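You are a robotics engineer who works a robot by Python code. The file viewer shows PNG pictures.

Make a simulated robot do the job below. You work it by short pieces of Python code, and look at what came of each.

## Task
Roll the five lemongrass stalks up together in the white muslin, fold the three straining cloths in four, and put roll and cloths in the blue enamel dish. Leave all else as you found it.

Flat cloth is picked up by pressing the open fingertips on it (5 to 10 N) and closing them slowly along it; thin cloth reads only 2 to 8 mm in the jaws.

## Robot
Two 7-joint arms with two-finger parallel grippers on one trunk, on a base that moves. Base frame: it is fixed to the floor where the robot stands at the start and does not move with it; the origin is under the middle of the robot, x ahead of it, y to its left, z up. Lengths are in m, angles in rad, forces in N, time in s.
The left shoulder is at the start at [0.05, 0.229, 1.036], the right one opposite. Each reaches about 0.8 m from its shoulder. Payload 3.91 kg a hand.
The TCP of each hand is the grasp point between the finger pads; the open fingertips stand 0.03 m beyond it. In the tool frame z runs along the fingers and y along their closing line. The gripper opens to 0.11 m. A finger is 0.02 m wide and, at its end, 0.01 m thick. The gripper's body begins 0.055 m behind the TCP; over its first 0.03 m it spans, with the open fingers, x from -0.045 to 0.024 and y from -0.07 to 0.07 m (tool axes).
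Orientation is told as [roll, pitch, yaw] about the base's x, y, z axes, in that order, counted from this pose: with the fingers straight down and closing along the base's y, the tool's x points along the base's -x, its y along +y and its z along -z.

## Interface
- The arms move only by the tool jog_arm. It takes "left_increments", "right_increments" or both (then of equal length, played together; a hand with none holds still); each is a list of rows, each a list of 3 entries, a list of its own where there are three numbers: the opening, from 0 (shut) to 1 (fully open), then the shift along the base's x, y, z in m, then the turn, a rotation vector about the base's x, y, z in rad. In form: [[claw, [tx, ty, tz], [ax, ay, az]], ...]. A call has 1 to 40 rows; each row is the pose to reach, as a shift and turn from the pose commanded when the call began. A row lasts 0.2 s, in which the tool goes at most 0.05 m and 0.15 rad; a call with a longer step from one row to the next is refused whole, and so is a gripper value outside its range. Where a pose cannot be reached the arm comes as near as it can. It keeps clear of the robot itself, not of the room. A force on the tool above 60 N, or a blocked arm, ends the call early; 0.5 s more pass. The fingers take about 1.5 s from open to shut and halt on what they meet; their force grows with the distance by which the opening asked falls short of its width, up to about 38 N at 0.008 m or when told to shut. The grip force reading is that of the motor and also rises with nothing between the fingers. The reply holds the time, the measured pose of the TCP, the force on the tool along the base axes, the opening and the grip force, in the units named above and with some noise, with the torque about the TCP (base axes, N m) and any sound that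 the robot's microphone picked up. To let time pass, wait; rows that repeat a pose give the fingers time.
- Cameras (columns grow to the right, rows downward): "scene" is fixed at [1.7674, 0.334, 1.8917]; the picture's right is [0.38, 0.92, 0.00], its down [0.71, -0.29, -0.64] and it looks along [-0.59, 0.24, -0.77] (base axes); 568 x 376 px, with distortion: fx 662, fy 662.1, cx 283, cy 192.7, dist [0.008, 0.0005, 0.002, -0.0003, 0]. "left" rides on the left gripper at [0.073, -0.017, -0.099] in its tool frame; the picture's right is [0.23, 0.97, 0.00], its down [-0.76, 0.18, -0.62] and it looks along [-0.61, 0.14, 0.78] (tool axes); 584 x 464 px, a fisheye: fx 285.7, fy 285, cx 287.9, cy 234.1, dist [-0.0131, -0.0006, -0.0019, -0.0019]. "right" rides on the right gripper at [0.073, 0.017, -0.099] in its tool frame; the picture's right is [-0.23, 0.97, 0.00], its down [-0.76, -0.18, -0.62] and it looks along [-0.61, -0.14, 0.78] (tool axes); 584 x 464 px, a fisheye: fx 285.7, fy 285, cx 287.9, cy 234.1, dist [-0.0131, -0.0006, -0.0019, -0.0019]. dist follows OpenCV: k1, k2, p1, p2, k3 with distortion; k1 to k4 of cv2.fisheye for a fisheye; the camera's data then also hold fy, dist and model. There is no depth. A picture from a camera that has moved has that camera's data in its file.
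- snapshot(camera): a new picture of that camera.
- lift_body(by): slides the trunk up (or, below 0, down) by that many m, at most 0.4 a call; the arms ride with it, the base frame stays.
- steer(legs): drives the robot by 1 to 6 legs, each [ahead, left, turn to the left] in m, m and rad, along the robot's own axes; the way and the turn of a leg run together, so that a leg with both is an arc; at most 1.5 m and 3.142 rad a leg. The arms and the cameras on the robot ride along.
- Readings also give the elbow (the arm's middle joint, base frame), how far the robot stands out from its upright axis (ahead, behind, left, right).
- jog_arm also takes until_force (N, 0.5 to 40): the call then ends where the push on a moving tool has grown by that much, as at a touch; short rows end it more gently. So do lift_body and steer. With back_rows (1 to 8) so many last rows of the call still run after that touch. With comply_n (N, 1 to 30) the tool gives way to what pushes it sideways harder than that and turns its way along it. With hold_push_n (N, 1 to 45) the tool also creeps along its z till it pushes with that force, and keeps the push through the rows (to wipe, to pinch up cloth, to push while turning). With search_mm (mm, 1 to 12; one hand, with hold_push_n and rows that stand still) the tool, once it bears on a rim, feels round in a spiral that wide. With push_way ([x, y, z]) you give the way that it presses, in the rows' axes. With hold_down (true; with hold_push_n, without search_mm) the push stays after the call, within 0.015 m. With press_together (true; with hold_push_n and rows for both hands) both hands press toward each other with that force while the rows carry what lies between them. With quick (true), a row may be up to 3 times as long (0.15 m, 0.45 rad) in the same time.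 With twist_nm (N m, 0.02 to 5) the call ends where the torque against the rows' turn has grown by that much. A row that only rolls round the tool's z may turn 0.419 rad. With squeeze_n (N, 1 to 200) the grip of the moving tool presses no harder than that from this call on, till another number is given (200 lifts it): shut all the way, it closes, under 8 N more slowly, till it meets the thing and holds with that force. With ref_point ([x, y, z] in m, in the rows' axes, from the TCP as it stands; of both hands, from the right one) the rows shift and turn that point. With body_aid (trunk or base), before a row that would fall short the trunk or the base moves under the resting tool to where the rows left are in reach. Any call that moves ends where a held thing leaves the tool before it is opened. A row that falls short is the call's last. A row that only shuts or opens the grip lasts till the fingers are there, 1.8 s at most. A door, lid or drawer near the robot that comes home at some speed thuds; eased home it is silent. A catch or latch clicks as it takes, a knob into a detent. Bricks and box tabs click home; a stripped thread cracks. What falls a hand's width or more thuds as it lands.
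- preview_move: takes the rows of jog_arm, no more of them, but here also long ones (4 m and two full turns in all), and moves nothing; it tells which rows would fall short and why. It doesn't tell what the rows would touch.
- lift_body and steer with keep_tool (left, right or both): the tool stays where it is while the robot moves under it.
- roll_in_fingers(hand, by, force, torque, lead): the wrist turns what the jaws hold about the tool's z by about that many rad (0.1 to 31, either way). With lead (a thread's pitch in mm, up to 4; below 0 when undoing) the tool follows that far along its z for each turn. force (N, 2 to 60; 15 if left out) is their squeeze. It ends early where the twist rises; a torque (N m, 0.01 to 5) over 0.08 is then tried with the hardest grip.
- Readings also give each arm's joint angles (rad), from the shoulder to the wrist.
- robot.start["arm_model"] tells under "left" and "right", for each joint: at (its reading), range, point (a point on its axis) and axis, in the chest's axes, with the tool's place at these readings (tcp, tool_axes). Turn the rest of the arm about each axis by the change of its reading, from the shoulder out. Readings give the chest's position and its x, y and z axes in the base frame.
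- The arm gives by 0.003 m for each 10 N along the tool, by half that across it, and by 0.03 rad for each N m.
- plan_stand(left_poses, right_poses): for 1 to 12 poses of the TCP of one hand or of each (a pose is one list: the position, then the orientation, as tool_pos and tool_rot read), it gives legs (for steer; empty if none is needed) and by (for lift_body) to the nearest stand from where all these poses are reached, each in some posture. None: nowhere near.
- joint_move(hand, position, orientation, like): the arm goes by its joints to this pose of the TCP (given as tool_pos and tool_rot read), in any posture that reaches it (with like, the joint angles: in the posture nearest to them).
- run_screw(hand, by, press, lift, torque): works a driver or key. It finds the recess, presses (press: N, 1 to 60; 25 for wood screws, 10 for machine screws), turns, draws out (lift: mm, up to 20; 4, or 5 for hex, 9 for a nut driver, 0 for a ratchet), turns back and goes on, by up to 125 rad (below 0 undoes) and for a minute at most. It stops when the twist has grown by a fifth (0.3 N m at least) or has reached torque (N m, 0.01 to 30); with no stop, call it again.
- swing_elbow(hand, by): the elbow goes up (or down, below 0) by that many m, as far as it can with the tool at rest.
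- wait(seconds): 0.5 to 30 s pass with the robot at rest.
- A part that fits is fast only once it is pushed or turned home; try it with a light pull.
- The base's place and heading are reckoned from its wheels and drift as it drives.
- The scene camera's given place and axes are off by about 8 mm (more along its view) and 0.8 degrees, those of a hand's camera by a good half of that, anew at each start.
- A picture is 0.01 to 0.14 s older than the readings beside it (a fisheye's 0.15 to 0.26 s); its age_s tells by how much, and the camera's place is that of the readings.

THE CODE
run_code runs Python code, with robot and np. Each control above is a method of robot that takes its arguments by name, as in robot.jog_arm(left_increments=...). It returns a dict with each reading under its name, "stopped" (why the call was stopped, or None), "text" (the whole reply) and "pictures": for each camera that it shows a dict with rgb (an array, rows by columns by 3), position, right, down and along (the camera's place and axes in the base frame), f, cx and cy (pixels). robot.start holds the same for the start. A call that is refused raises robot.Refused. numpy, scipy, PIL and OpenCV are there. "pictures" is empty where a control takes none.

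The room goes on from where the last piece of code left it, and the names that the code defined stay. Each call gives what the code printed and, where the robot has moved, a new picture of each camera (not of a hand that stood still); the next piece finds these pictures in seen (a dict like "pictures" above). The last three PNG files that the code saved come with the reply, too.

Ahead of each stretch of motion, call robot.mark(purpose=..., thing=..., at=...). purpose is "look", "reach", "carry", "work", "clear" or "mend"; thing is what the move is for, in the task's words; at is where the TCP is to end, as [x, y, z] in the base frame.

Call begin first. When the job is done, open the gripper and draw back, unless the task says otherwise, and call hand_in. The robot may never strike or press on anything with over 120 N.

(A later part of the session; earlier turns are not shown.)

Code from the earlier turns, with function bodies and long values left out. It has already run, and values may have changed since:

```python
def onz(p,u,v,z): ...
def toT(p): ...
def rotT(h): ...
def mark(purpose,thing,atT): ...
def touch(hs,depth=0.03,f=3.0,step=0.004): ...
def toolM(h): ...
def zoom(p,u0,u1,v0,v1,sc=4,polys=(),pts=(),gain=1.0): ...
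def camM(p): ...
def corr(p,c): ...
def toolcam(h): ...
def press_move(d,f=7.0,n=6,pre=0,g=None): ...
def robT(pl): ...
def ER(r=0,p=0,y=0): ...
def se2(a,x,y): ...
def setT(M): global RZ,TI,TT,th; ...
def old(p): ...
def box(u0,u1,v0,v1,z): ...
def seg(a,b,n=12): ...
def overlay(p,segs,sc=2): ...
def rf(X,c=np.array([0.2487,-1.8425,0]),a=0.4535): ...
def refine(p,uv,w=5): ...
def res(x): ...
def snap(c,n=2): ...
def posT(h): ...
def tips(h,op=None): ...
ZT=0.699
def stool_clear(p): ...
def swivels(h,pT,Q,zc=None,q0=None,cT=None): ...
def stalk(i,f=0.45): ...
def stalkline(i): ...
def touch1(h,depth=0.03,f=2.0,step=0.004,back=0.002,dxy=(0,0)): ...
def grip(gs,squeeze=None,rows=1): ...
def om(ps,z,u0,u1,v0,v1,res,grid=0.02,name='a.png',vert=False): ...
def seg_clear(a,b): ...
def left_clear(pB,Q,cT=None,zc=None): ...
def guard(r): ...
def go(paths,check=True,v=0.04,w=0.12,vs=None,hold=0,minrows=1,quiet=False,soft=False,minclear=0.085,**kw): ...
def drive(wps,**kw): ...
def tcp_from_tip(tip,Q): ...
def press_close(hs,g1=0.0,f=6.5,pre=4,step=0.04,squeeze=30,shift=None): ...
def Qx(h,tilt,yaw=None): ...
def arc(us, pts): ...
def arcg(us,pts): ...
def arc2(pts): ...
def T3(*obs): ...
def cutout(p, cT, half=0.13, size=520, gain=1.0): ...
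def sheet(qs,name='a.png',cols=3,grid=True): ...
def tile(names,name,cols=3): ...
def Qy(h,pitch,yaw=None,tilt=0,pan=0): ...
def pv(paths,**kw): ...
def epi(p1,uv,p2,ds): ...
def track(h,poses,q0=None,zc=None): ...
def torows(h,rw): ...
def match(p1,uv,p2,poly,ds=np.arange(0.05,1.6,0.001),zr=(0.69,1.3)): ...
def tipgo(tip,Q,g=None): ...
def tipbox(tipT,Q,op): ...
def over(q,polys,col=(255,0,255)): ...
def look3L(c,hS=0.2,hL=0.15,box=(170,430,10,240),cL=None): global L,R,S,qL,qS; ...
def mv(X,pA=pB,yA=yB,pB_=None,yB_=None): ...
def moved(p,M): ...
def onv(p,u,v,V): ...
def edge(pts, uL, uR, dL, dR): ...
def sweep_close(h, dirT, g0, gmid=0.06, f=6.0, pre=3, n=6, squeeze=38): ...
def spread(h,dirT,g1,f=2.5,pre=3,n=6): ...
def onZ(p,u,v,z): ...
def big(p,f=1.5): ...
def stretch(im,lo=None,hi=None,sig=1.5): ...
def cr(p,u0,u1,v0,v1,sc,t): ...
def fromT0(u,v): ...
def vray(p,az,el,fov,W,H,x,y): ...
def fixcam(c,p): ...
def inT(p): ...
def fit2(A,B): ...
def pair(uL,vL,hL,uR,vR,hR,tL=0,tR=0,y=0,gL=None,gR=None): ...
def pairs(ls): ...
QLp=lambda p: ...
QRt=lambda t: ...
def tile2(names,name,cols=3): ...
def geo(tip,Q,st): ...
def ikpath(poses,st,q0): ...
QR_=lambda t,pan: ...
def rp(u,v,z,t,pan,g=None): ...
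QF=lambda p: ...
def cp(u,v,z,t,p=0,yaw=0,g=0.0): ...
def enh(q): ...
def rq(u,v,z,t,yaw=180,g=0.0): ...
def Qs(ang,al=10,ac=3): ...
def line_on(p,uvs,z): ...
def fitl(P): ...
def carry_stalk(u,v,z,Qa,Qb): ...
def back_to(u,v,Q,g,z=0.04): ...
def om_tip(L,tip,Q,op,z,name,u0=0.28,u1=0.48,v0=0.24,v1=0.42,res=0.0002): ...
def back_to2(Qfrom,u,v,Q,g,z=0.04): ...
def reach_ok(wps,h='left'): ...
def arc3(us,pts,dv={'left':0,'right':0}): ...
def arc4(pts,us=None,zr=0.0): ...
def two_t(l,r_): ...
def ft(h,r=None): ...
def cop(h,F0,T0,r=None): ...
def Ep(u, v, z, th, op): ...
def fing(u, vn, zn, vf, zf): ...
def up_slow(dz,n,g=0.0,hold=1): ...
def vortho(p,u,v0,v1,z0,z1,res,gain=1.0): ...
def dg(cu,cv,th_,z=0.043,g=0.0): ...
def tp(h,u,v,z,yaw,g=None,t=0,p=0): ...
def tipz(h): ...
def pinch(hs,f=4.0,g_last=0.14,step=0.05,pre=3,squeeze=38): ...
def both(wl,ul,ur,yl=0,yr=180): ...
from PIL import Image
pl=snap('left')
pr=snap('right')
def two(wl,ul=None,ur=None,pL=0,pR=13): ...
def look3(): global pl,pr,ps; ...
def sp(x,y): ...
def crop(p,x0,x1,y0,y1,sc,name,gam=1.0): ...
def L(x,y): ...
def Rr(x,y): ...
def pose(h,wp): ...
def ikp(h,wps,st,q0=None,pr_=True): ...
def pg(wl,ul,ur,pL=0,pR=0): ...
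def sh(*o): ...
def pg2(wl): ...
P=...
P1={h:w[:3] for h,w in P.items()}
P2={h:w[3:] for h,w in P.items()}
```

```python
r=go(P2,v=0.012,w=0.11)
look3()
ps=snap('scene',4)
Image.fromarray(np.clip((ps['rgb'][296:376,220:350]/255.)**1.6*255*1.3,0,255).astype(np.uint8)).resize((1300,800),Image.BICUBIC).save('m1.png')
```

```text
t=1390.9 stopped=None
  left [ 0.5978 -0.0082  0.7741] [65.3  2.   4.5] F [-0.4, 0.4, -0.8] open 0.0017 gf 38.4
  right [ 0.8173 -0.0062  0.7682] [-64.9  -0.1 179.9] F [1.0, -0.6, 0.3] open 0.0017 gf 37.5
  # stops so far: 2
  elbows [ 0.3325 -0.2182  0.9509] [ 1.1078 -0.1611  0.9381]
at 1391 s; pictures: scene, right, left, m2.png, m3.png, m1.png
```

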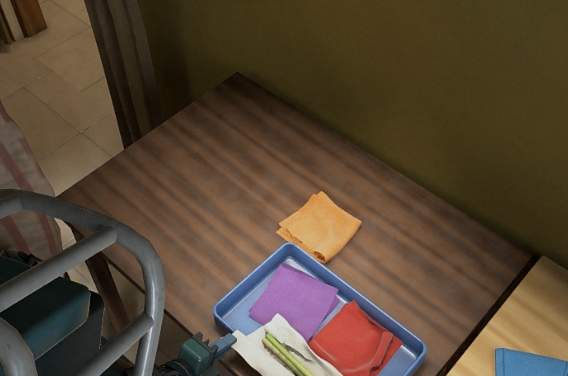

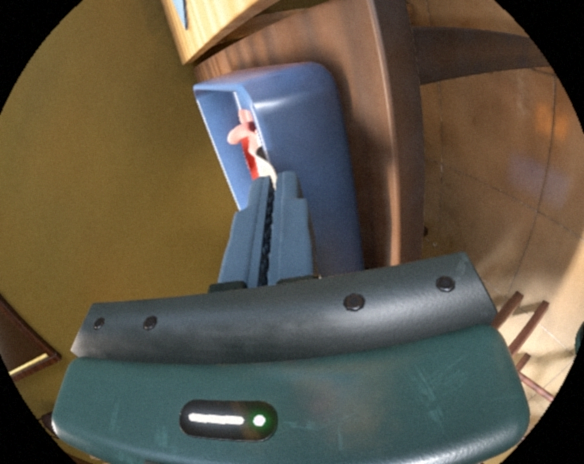

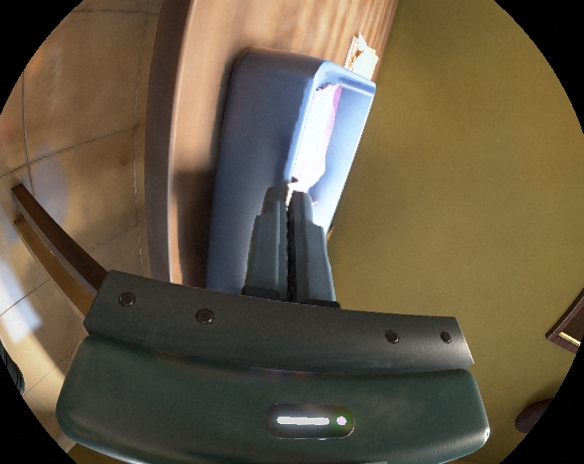

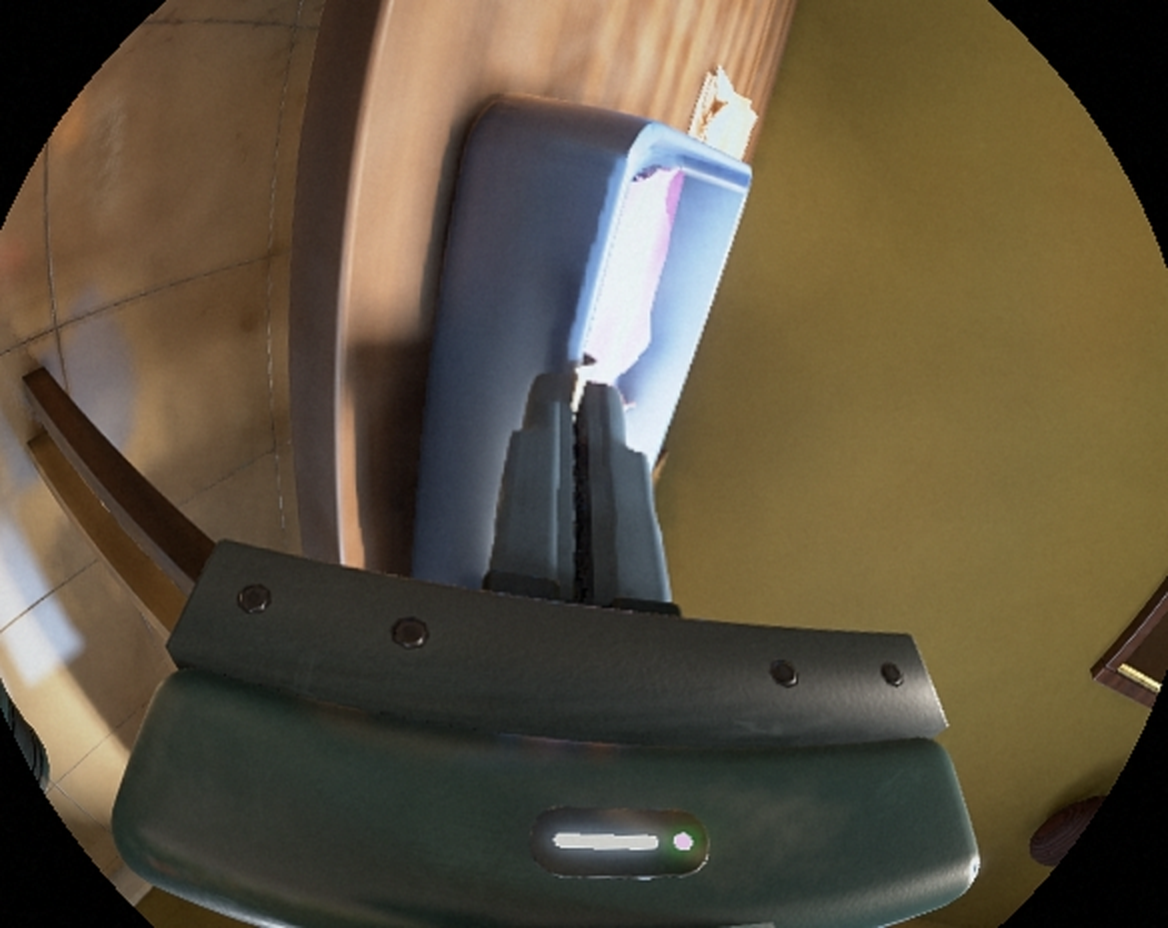

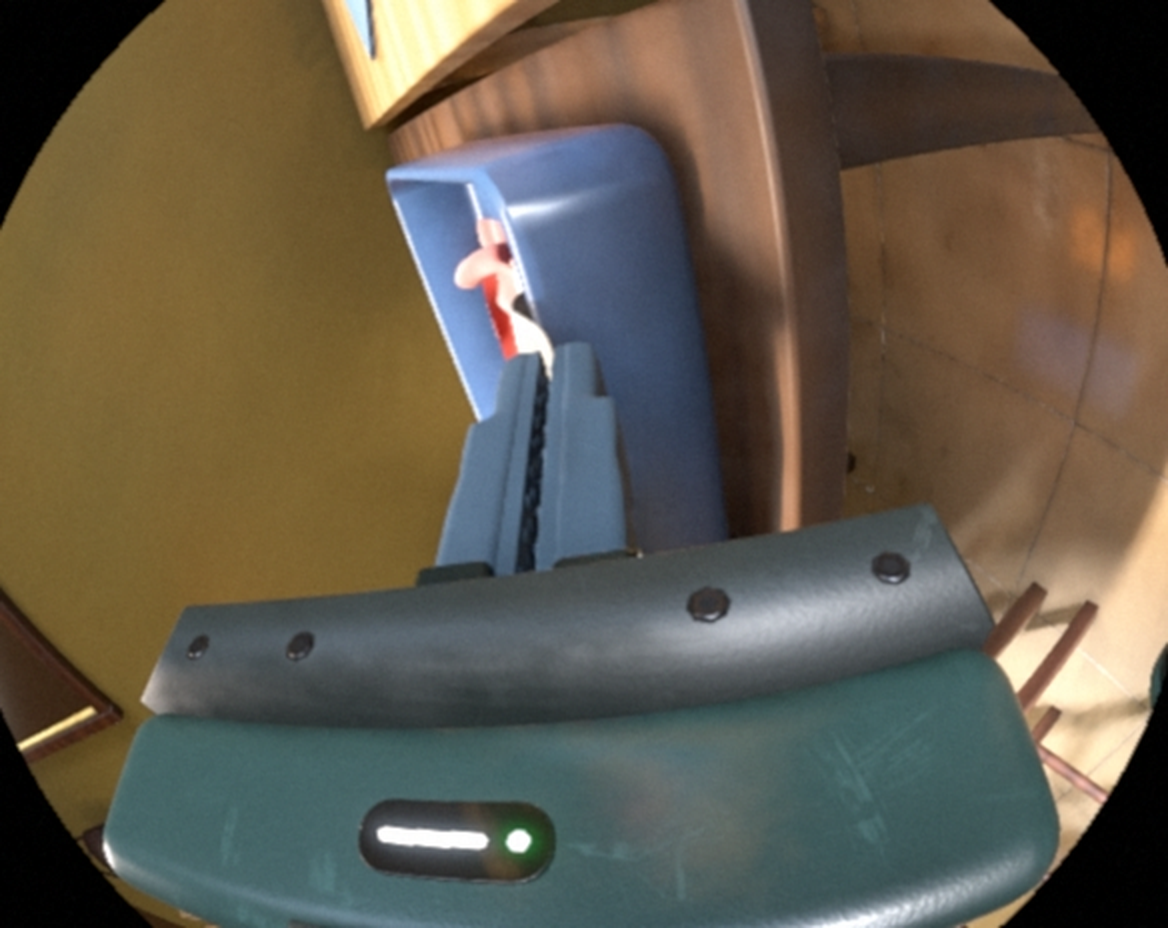

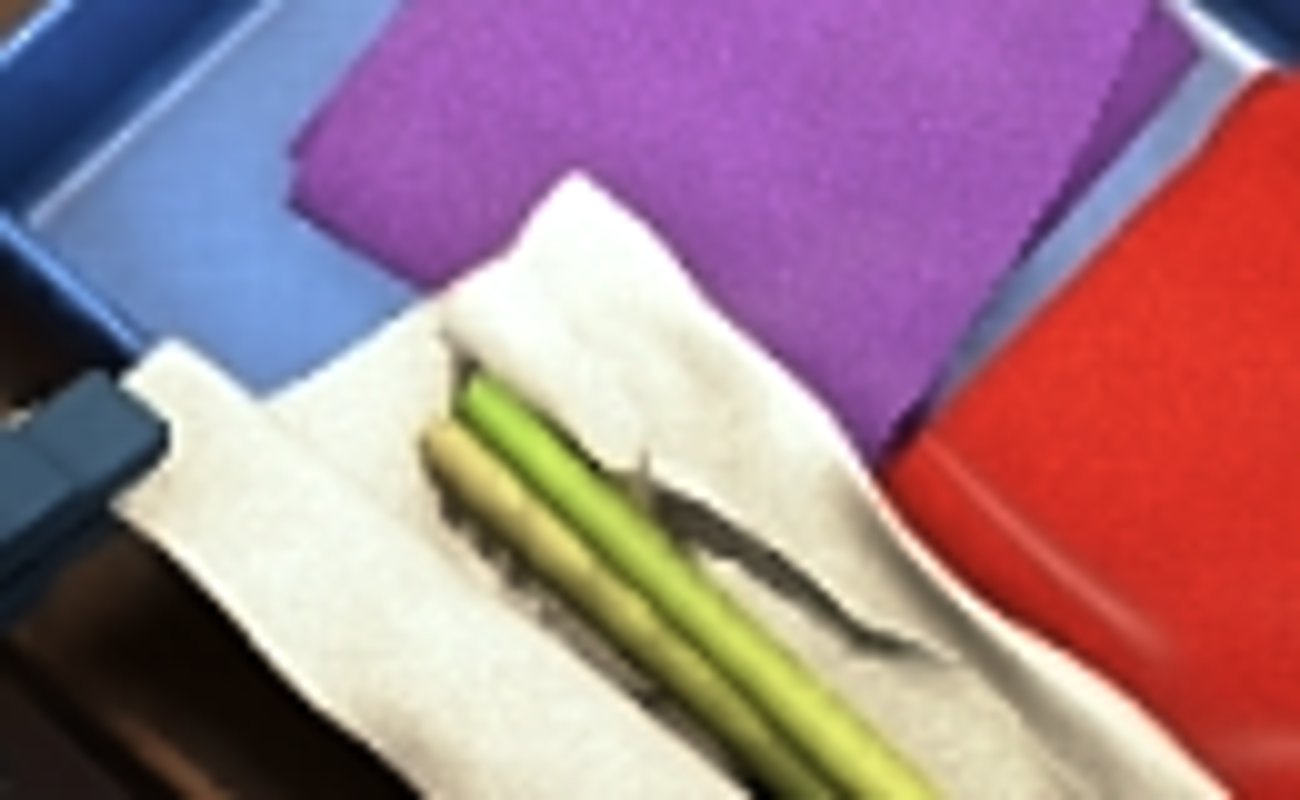

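```python
mark('mend','white muslin',[0.67,0.095,ZT+0.115])
r=go({'left':[tp('left',0.595,0.019,0.061,0,0.13,65,5)]},minrows=2,squeeze_n=200,quiet=True)
P={'left':[tp('left',0.595,-0.008,0.072,0,0.2,63,5),tp('left',0.61,0.0,0.105,-25,0.25,42,3),tp('left',0.645,0.06,0.105,-65,0.3,15,0),tp('left',0.66,0.085,0.088,-90,0.3,5,0)]}
pv(P)
r=go(P,v=0.035,w=0.13)
look3()
om([pl],0.024+ZT,0.54,0.86,0.0,0.17,0.00025,0.02,'m3.png')
Image.fromarray(np.clip((ps['rgb'][296:376,220:350]/255.)**1.2*255*1.3,0,255).astype(np.uint8)).resize((1300,800),Image.BICUBIC).save('m1.png')
```

```text
18 rows; clear 0.12084941087172092 | every row is in reach
t=1395.4 stopped=None
  left [0.6604 0.0831 0.8172] [ -0.2   5.2 -90.2] F [-0.4, -0.3, -0.9] open 0.0328 gf 0.1
  # stops so far: 2
  elbows [ 0.3913 -0.0583  1.0531] [ 1.1078 -0.1611  0.9391]
at 1395 s; pictures: scene, left, m2.png, m3.png, m1.png
```

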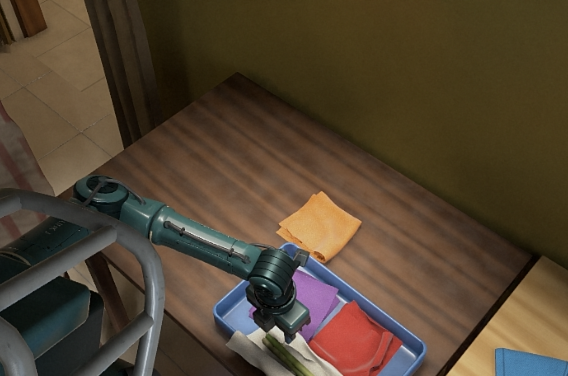

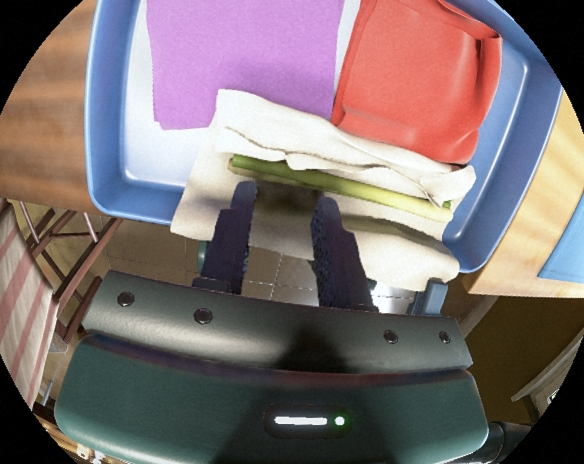

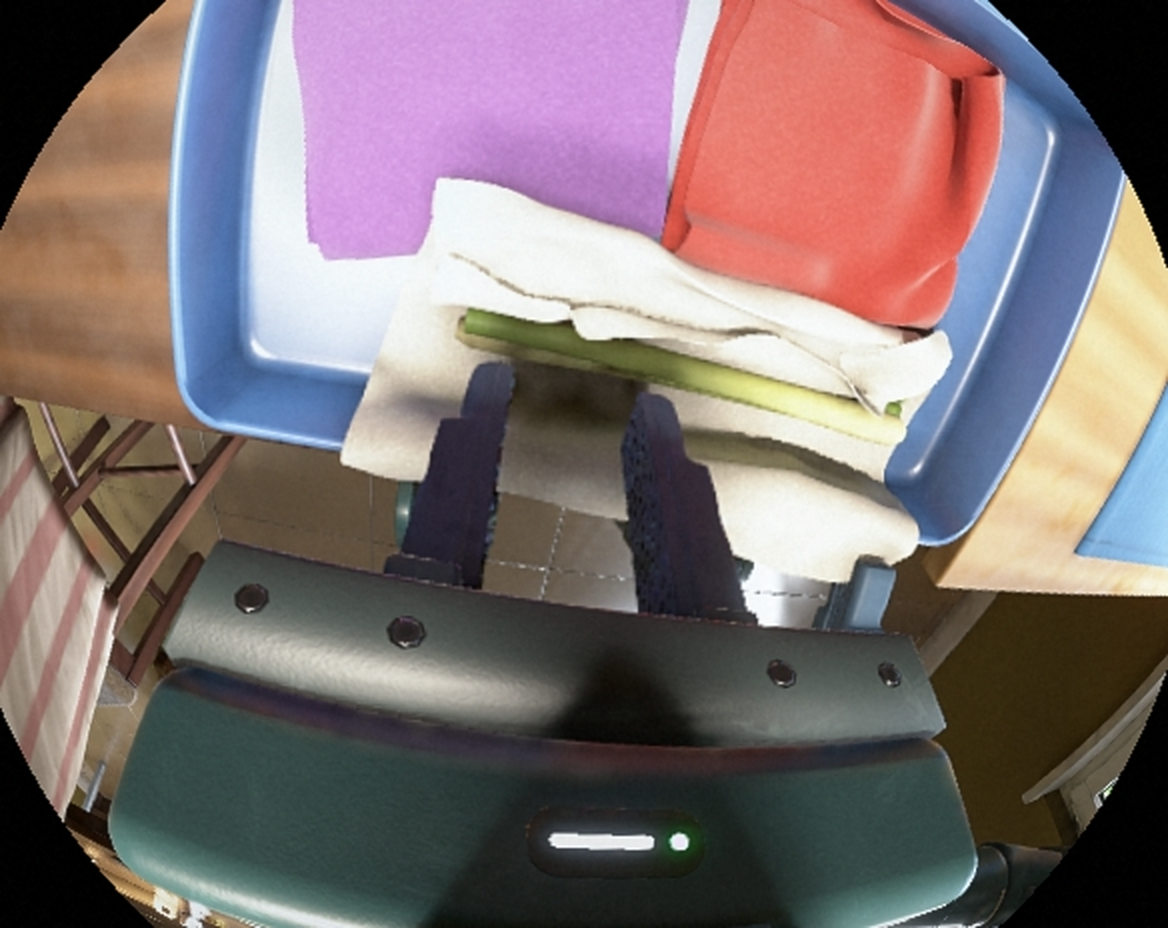

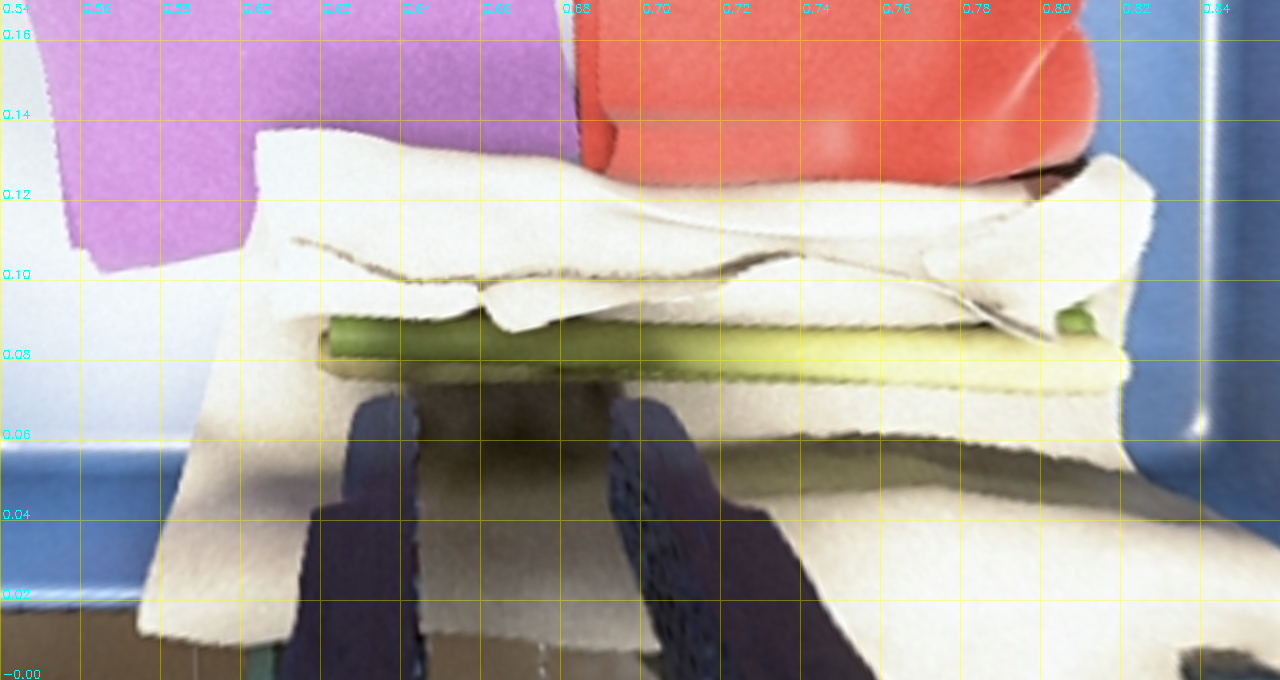

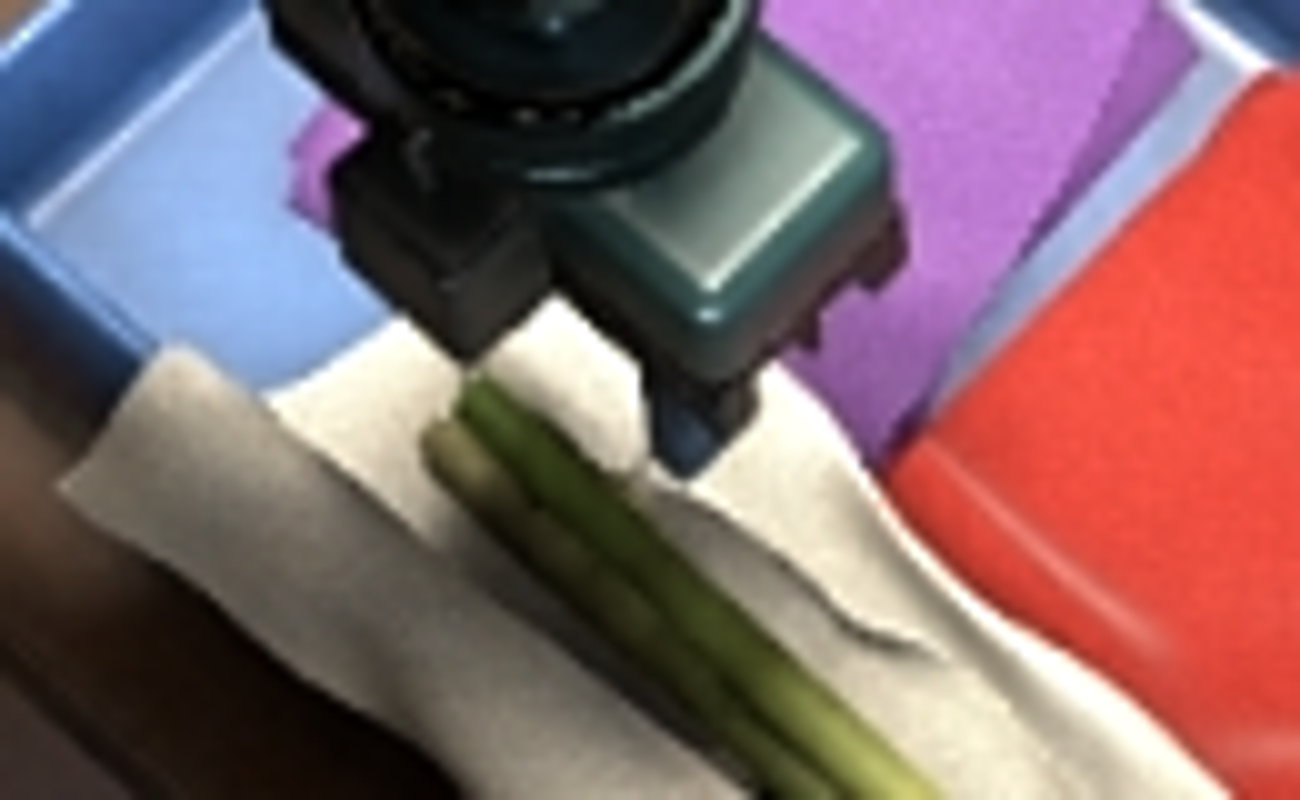

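```python
plB=pl; psB=ps
mark('mend','white muslin',[0.71,0.15,ZT+0.095])
r=go({'left':[tp('left',0.712,0.150,0.068,-90,0.75,10,0)]},v=0.03)
look3()
def gm(p,g=1.8):
    q=dict(p); q['rgb']=((p['rgb']/255.)**g*255).astype(np.uint8); return q
om([gm(plB),gm(pl)],0.026+ZT,0.57,0.85,0.04,0.15,0.00022,0.02,'m3.png',vert=True)
crop(plB,200,490,80,240,5,'m1.png',2.0)
```

```text
t=1396.6 stopped=None
  left [0.7119 0.1446 0.7962] [  0.1  10.1 -90.2] F [-0.2, -0.2, -1.1] open 0.082 gf 0.1
  # stops so far: 2
  elbows [ 0.4577 -0.0382  1.0439] [ 1.1078 -0.1611  0.9391]
at 1397 s; pictures: scene, left, m2.png, m3.png, m1.png
```

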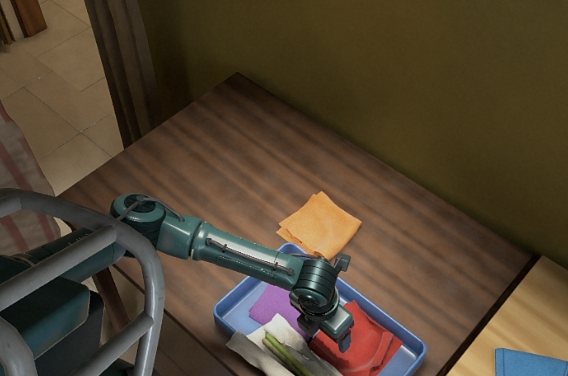

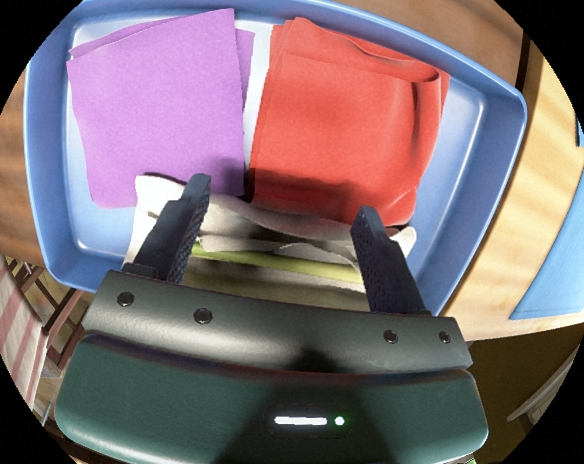

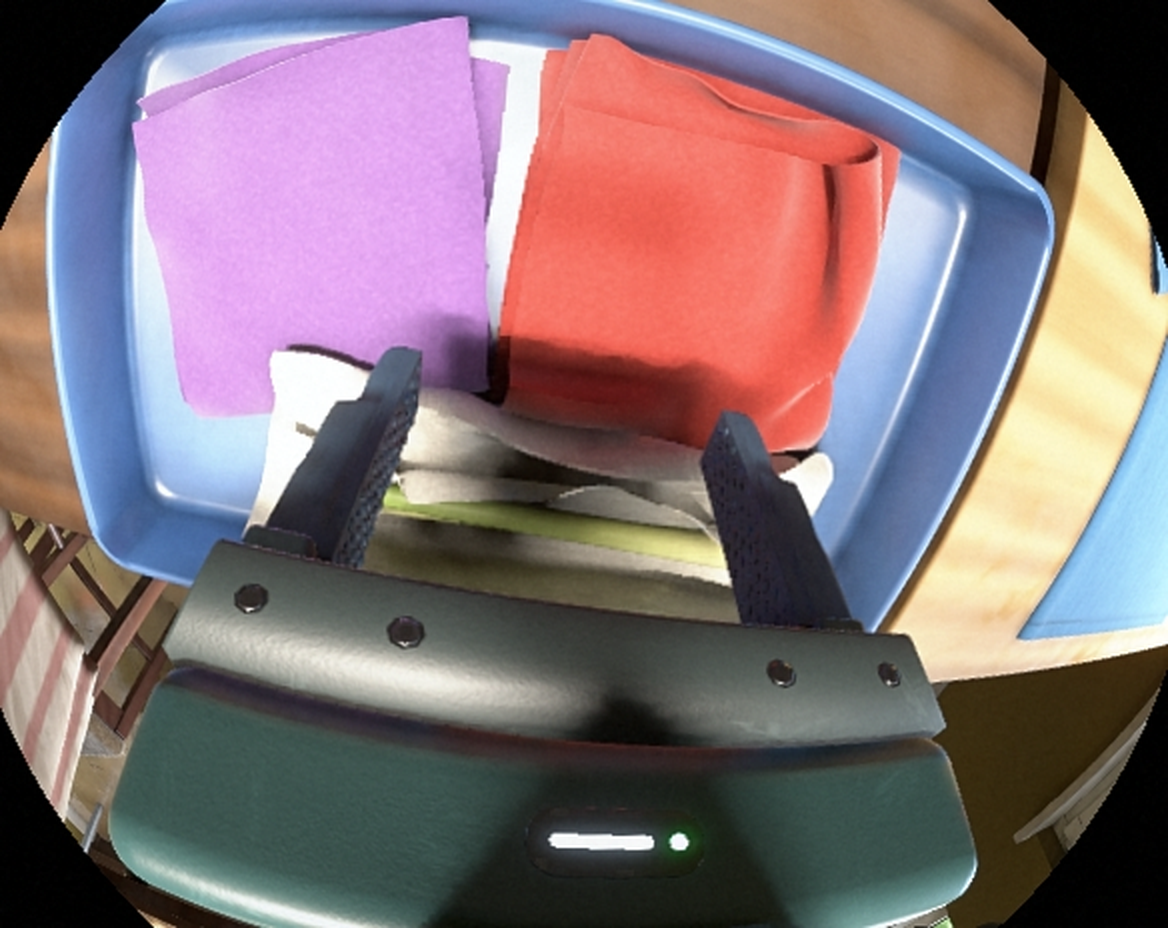

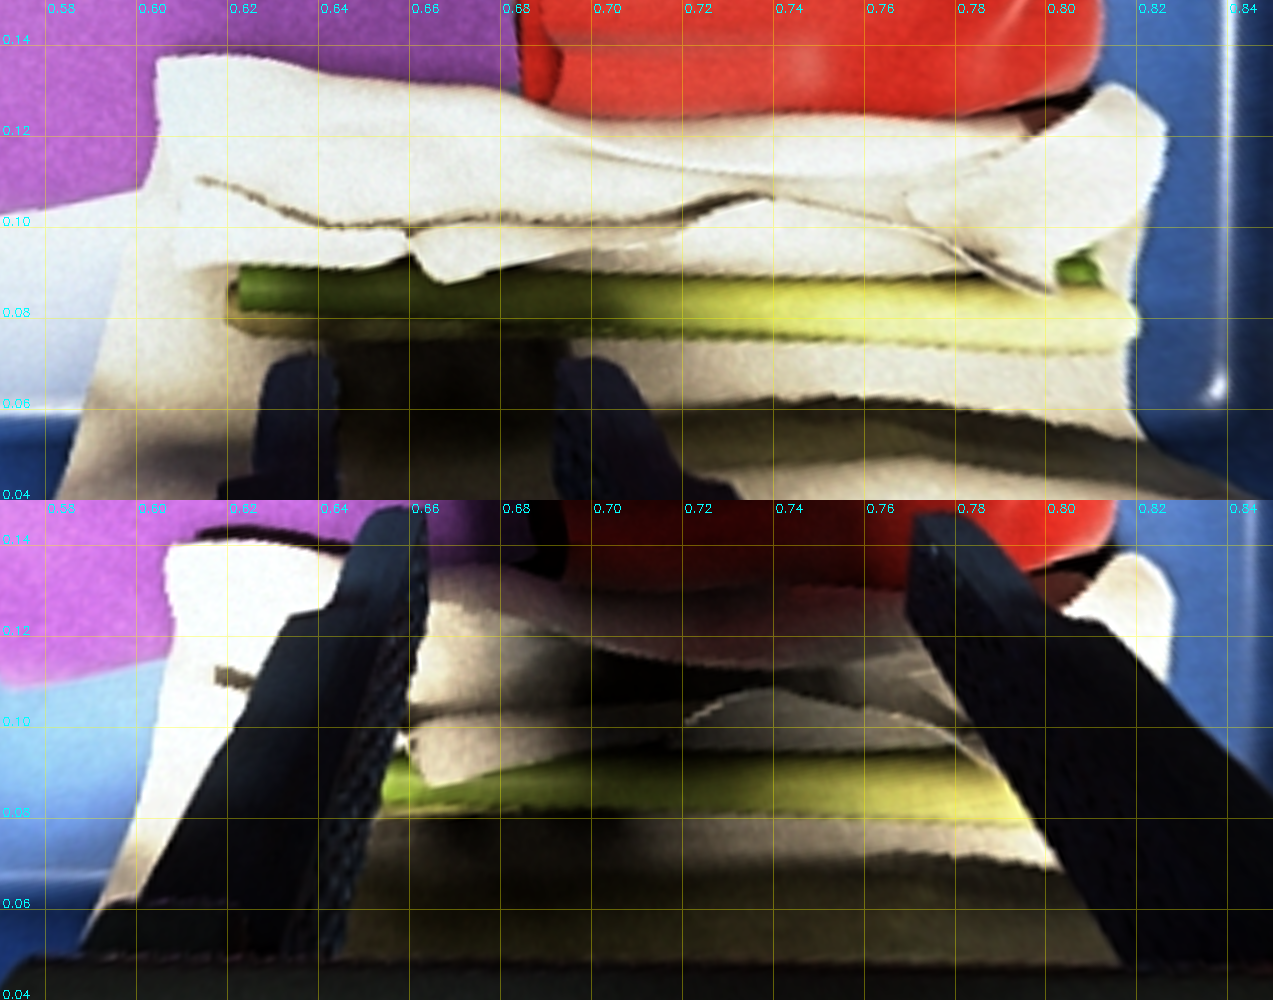

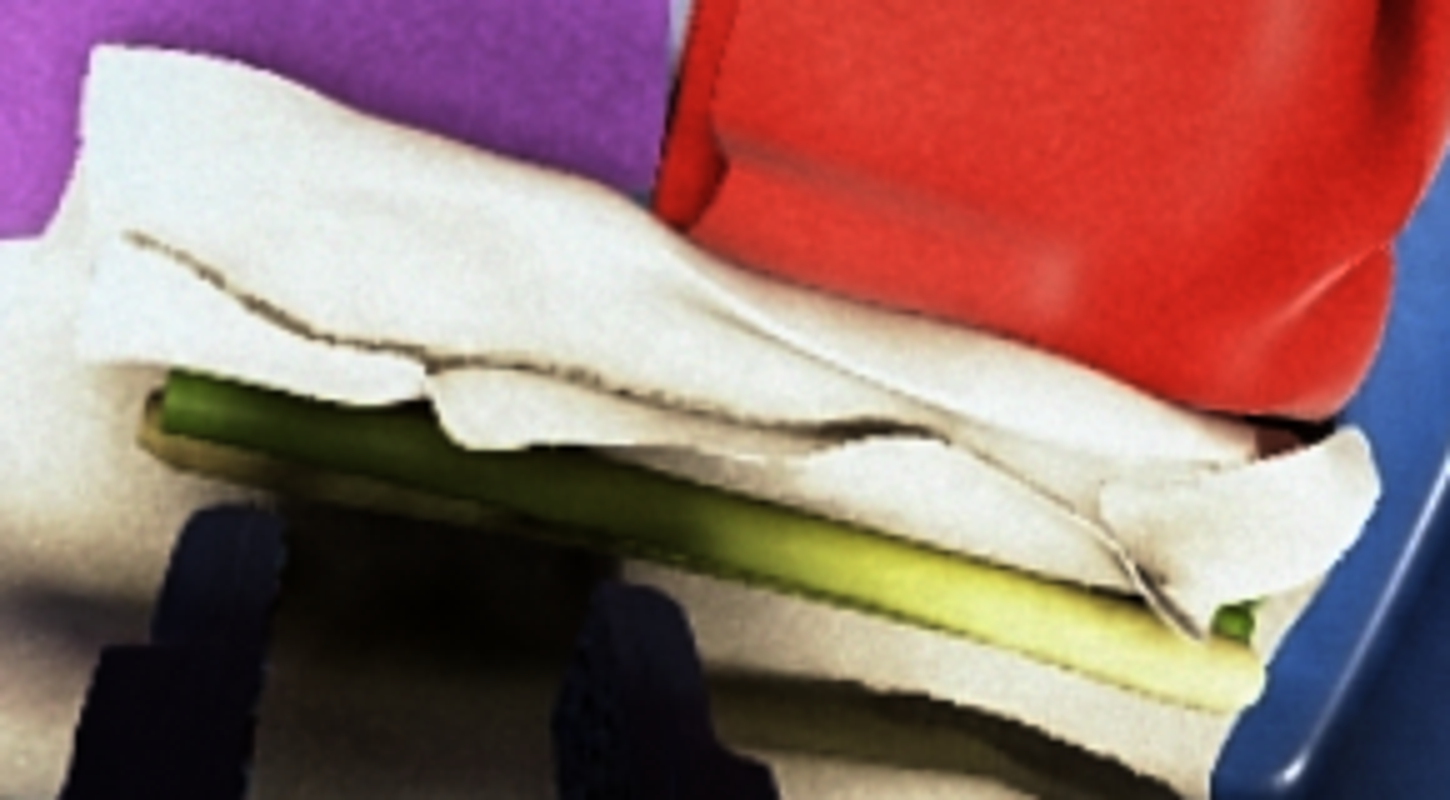

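```python
def B(x,y): return (plB,200+x/5-.5,80+y/5-.5)
def N_(x,y): return (pl,x/2-.5,y/2-.5)
for k,(a,b) in {'bump':((480,448),(405,501)),'hem peak':((925,437),(600,487)),'Lcorner':((122,238),(296,428)),'bulge':((93,47),(273,352)),'Rfar':((1355,430),(822,452)),'purple corner':((-190,245),(197,416))}.items():
    print(k,sh(B(*a),N_(*b)))
def S(x,y): return (psB,220+x/10-.5,296+y/10-.5)
print('green end',sh(B(166,402),S(468,392)))
print('bulb end',sh(B(143,425),S(428,440)))
print('bulge',sh(B(93,47),(ps,220+57.7-.5,296+17.2-.5)))
print('outer L corner',sh((plB,341/2-.5,461/2-.5),S(60,487)))
# the top stalk as a line seen in both left views
def vz(pa,pb,ua):
    out=[]
    for z in np.arange(0.005,0.04,0.001):
        a=toT(onz(pa[0],pa[1],pa[2],ZT+z)); b=toT(onz(pb[0],pb[1],pb[2],ZT+z)); out.append((abs(a[1]-b[1]),z,a[:2],b[:2]))
    return min(out,key=lambda t:t[0])
print('stalk near edge',vz(B(1000,648),N_(640,560),0))
print('stalk far edge',vz(B(1000,562),N_(640,522),0))
print('crest',vz(B(950,412),N_(610,475),0))
```

```text
bump (array([0.6662, 0.0946]), 0.0396, array([0.0022, 0.0022]))
hem peak (array([0.7354, 0.1067]), 0.0254, array([0.0008, 0.0008]))
Lcorner (array([0.6123, 0.1071]), 0.0168, array([0.0013, 0.0013]))
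bulge (array([0.6023, 0.136 ]), 0.0155, array([0., 0.]))
Rfar (array([0.8368, 0.1283]), -0.0011, array([0.0008, 0.0008]))
purple corner (array([0.5571, 0.0977]), 0.0054, array([0.0001, 0.0001]))
green end (array([0.6236, 0.0851]), 0.02, array([0.0016, 0.0016]))
bulb end (array([0.6198, 0.0766]), 0.0079, array([0.0023, 0.0023]))
bulge (array([0.6035, 0.1365]), 0.015, array([0.0014, 0.0014]))
outer L corner (array([0.5796, 0.0157]), 0.0251, array([0.0045, 0.0045]))
stalk near edge (np.float64(6.652740410284519e-06), np.float64(0.018000000000000002), array([0.7676, 0.0713]), array([0.7615, 0.0713]))
stalk far edge (np.float64(0.00011101428187240692), np.float64(0.006), array([0.7676, 0.0827]), array([0.76  , 0.0828]))
crest (np.float64(6.933158538559303e-05), np.float64(0.019), array([0.7417, 0.1097]), array([0.7386, 0.1098]))
at 1397 s; pictures: none, as the robot has not moved
```

```python
mark('mend','white muslin',[0.787,0.104,ZT+0.07])
r=go({'right':[tp('right',0.818,0.021,0.056,180,0.13,65,0)]},minrows=2,squeeze_n=200,quiet=True)
P={'left':[tp('left',0.690,0.140,0.068,-90,0.6,8,0),tp('left',0.660,0.125,0.064,-90,0.45,5,0),tp('left',0.637,0.110,0.058,-90,0.3,2,0),tp('left',0.634,0.104,0.048,-90,0.25,0,0)],
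   'right':[tp('right',0.818,-0.006,0.068,180,0.2,63,0),tp('right',0.815,0.0,0.10,205,0.22,42,0),tp('right',0.80,0.065,0.10,248,0.25,14,0),tp('right',0.788,0.103,0.05,270,0.25,0,0)]}
pv(P)
r=go(P,v=0.035,w=0.13)
look3()
om([gm(pl,1.4),gm(pr,1.4)],0.02+ZT,0.57,0.85,0.04,0.15,0.00022,0.02,'m1.png',vert=True)
```

```text
18 rows; clear 0.20738404391726692 | every row is in reach
t=1401.4 stopped=None
  left [0.6341 0.1039 0.7769] [ -0.1   0.1 -89.8] F [-0.4, -0.2, -0.7] open 0.0283 gf 0.0
  right [0.7876 0.1035 0.7792] [  0.2  -0.2 -89.9] F [1.2, 0.0, 0.4] open 0.0258 gf 0.1
  # stops so far: 2
  elbows [ 0.396  -0.0643  1.0389] [ 1.0448 -0.0366  1.051 ]
at 1401 s; pictures: scene, right, left, m2.png, m3.png, m1.png
```

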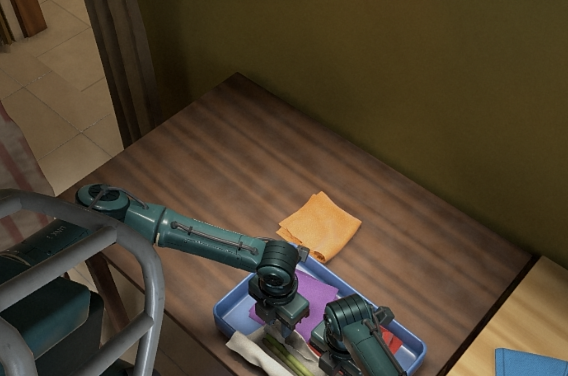

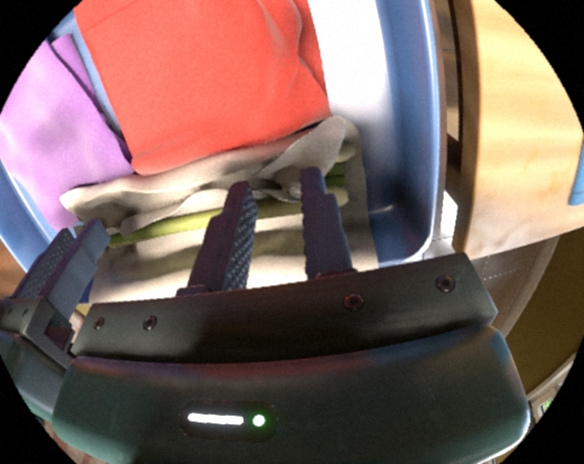

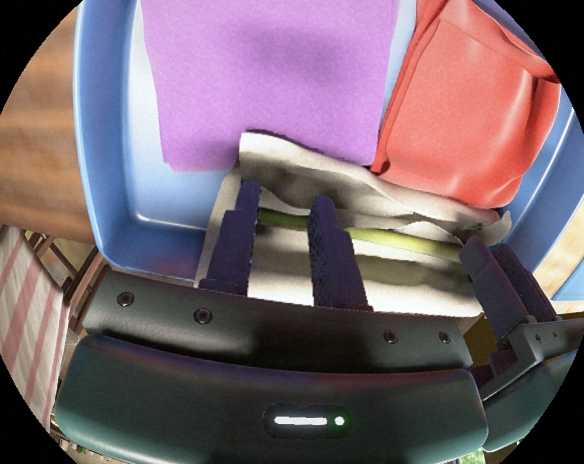

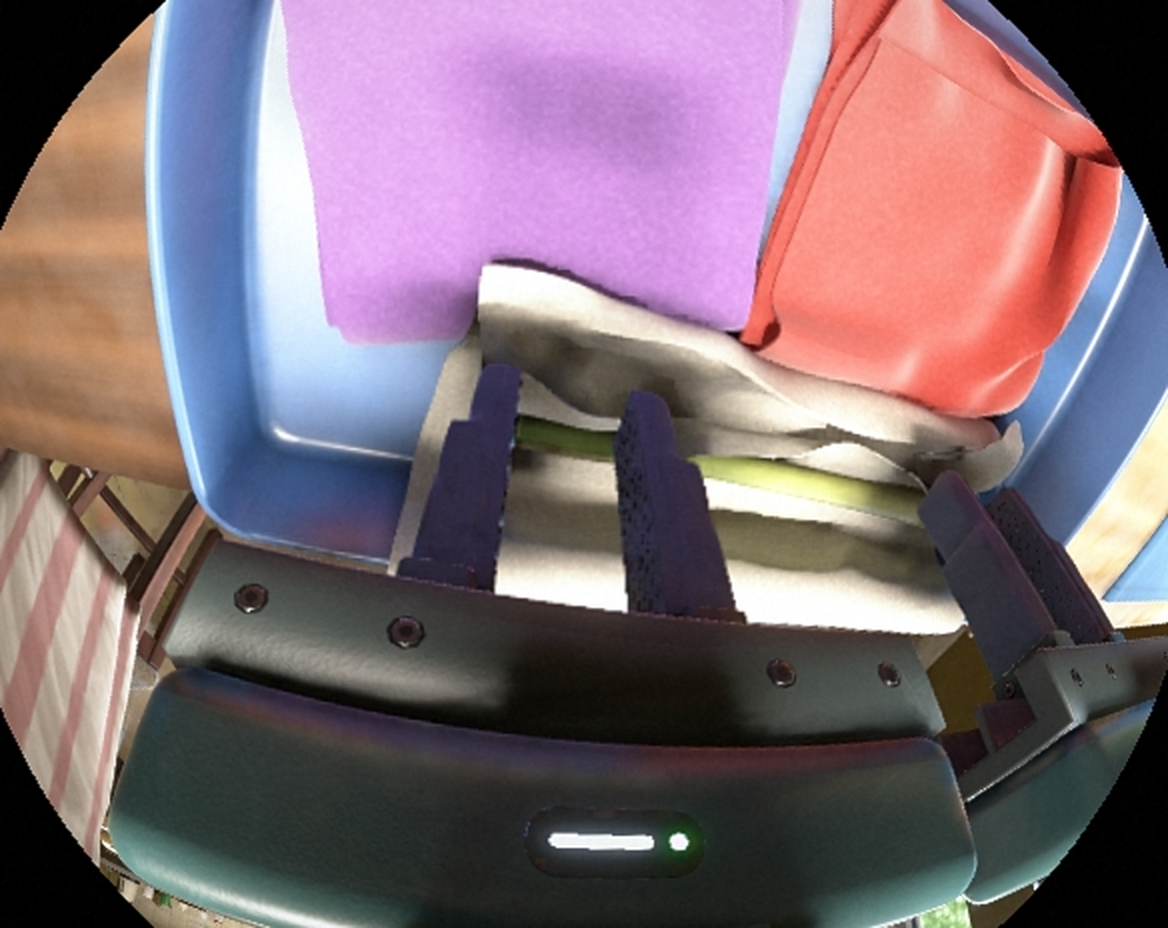

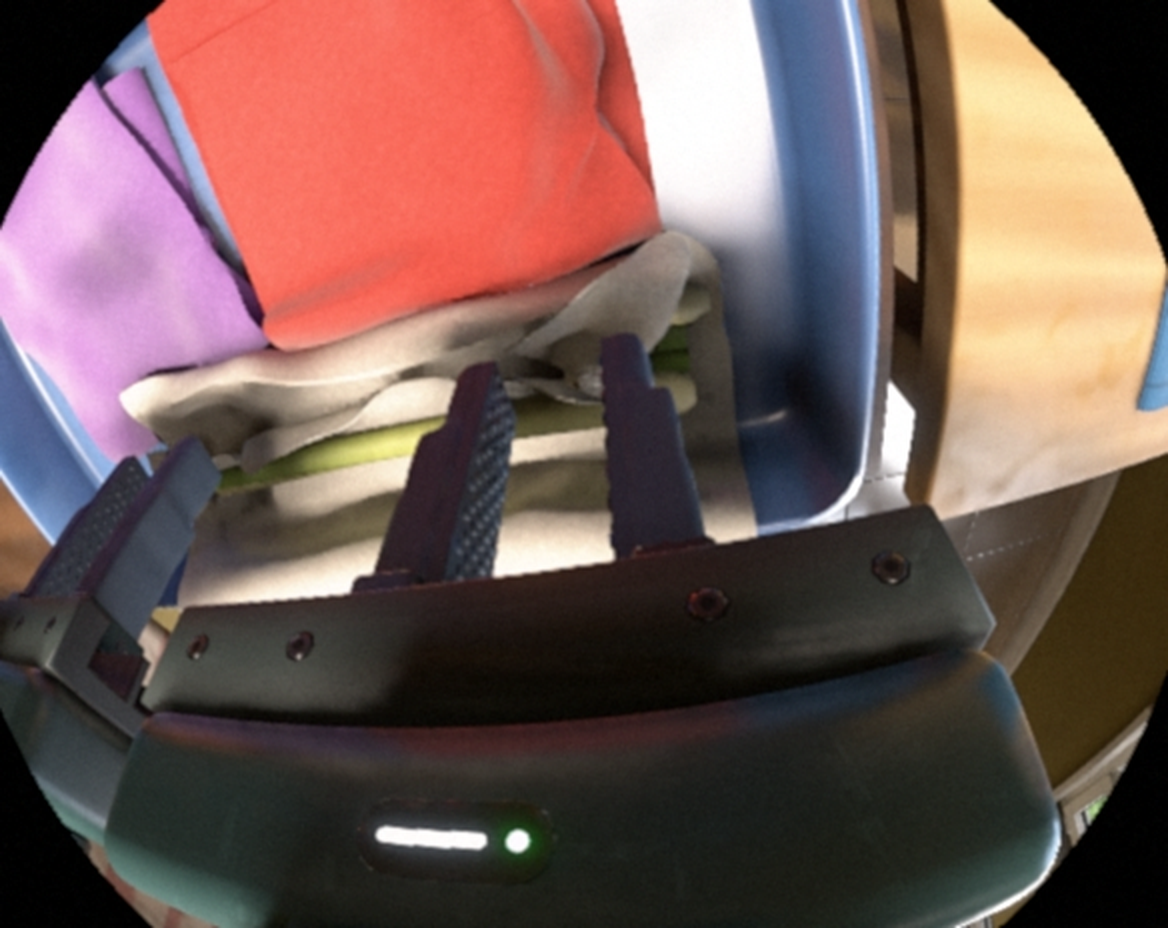

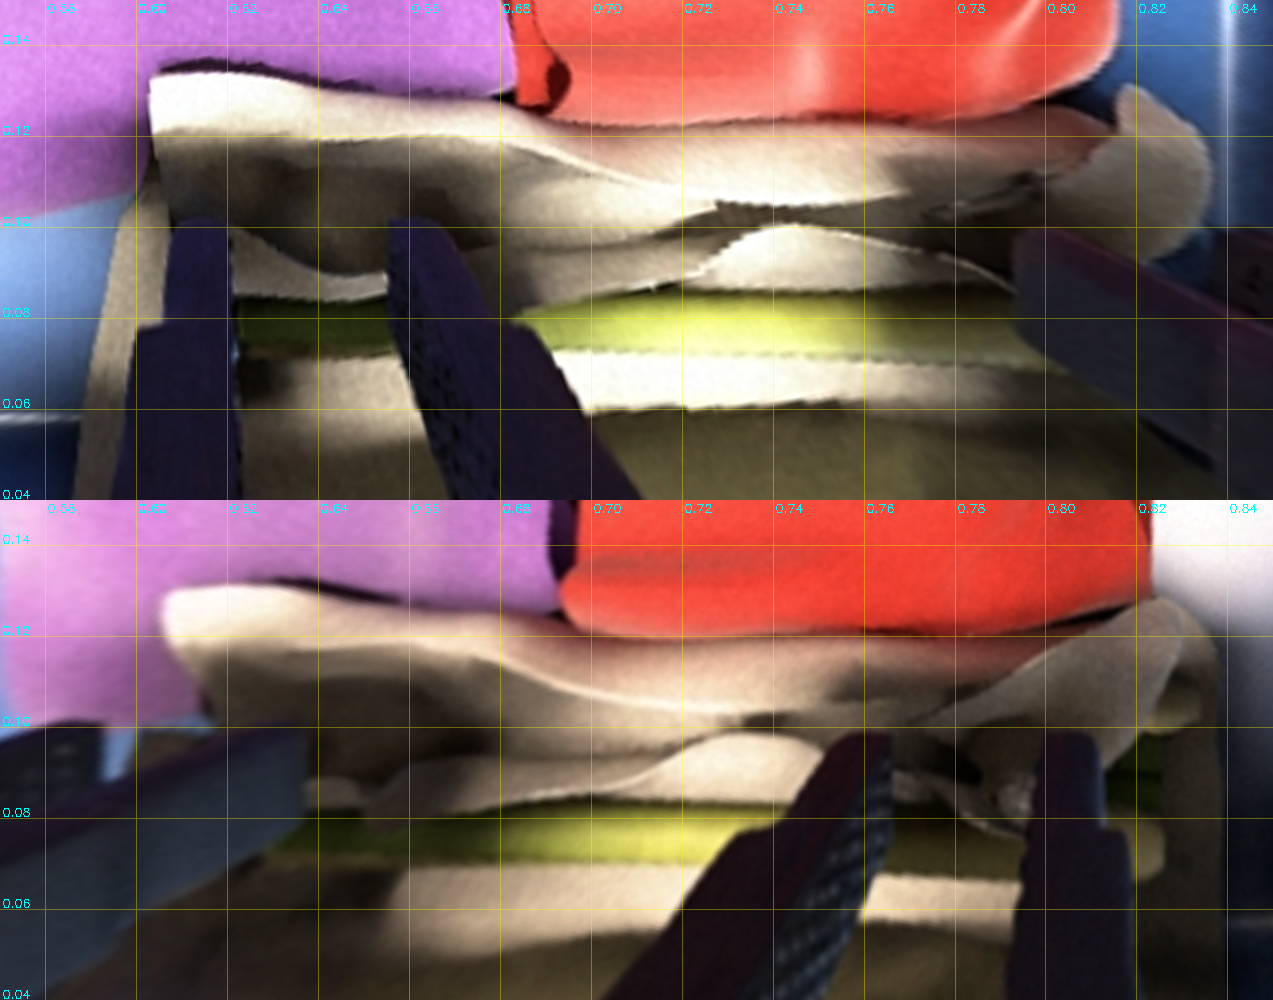

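```python
r=go({'left':[tp('left',0.641,0.101,0.036,-90,0.25,0,0)],'right':[tp('right',0.789,0.097,0.034,270,0.25,0,0)]},v=0.012,quiet=True)
r=touch1('left',depth=0.021,f=2.0,step=0.003,back=0.0008); print(tipz('left'))
r=touch1('right',depth=0.024,f=2.0,step=0.003,back=0.0008); print(tipz('right'))
look3()
crop(pl,170,520,110,290,4,'m2.png',1.0)
crop(pr,40,390,90,270,4,'m3.png',1.0)
```

```text
t=1404.8 stopped=None
  left [0.6411 0.1013 0.7545] [ -0.1   0.  -89.8] F [-0.3, -0.2, -0.1] open 0.0274 gf 0.1
  # a touch in row 5; it went on from row 8
  # stops so far: 2
0.025499999999999967
t=1406.6 stopped=None
  right [0.7901 0.0973 0.7549] [  0.2  -0.1 -90. ] F [1.2, 0.1, 1.0] open 0.0258 gf 0.3
  # a touch in row 5; it went on from row 9
  # stops so far: 2
0.025872848894019085
at 1407 s; pictures: scene, right, left, m1.png, m2.png, m3.png
```

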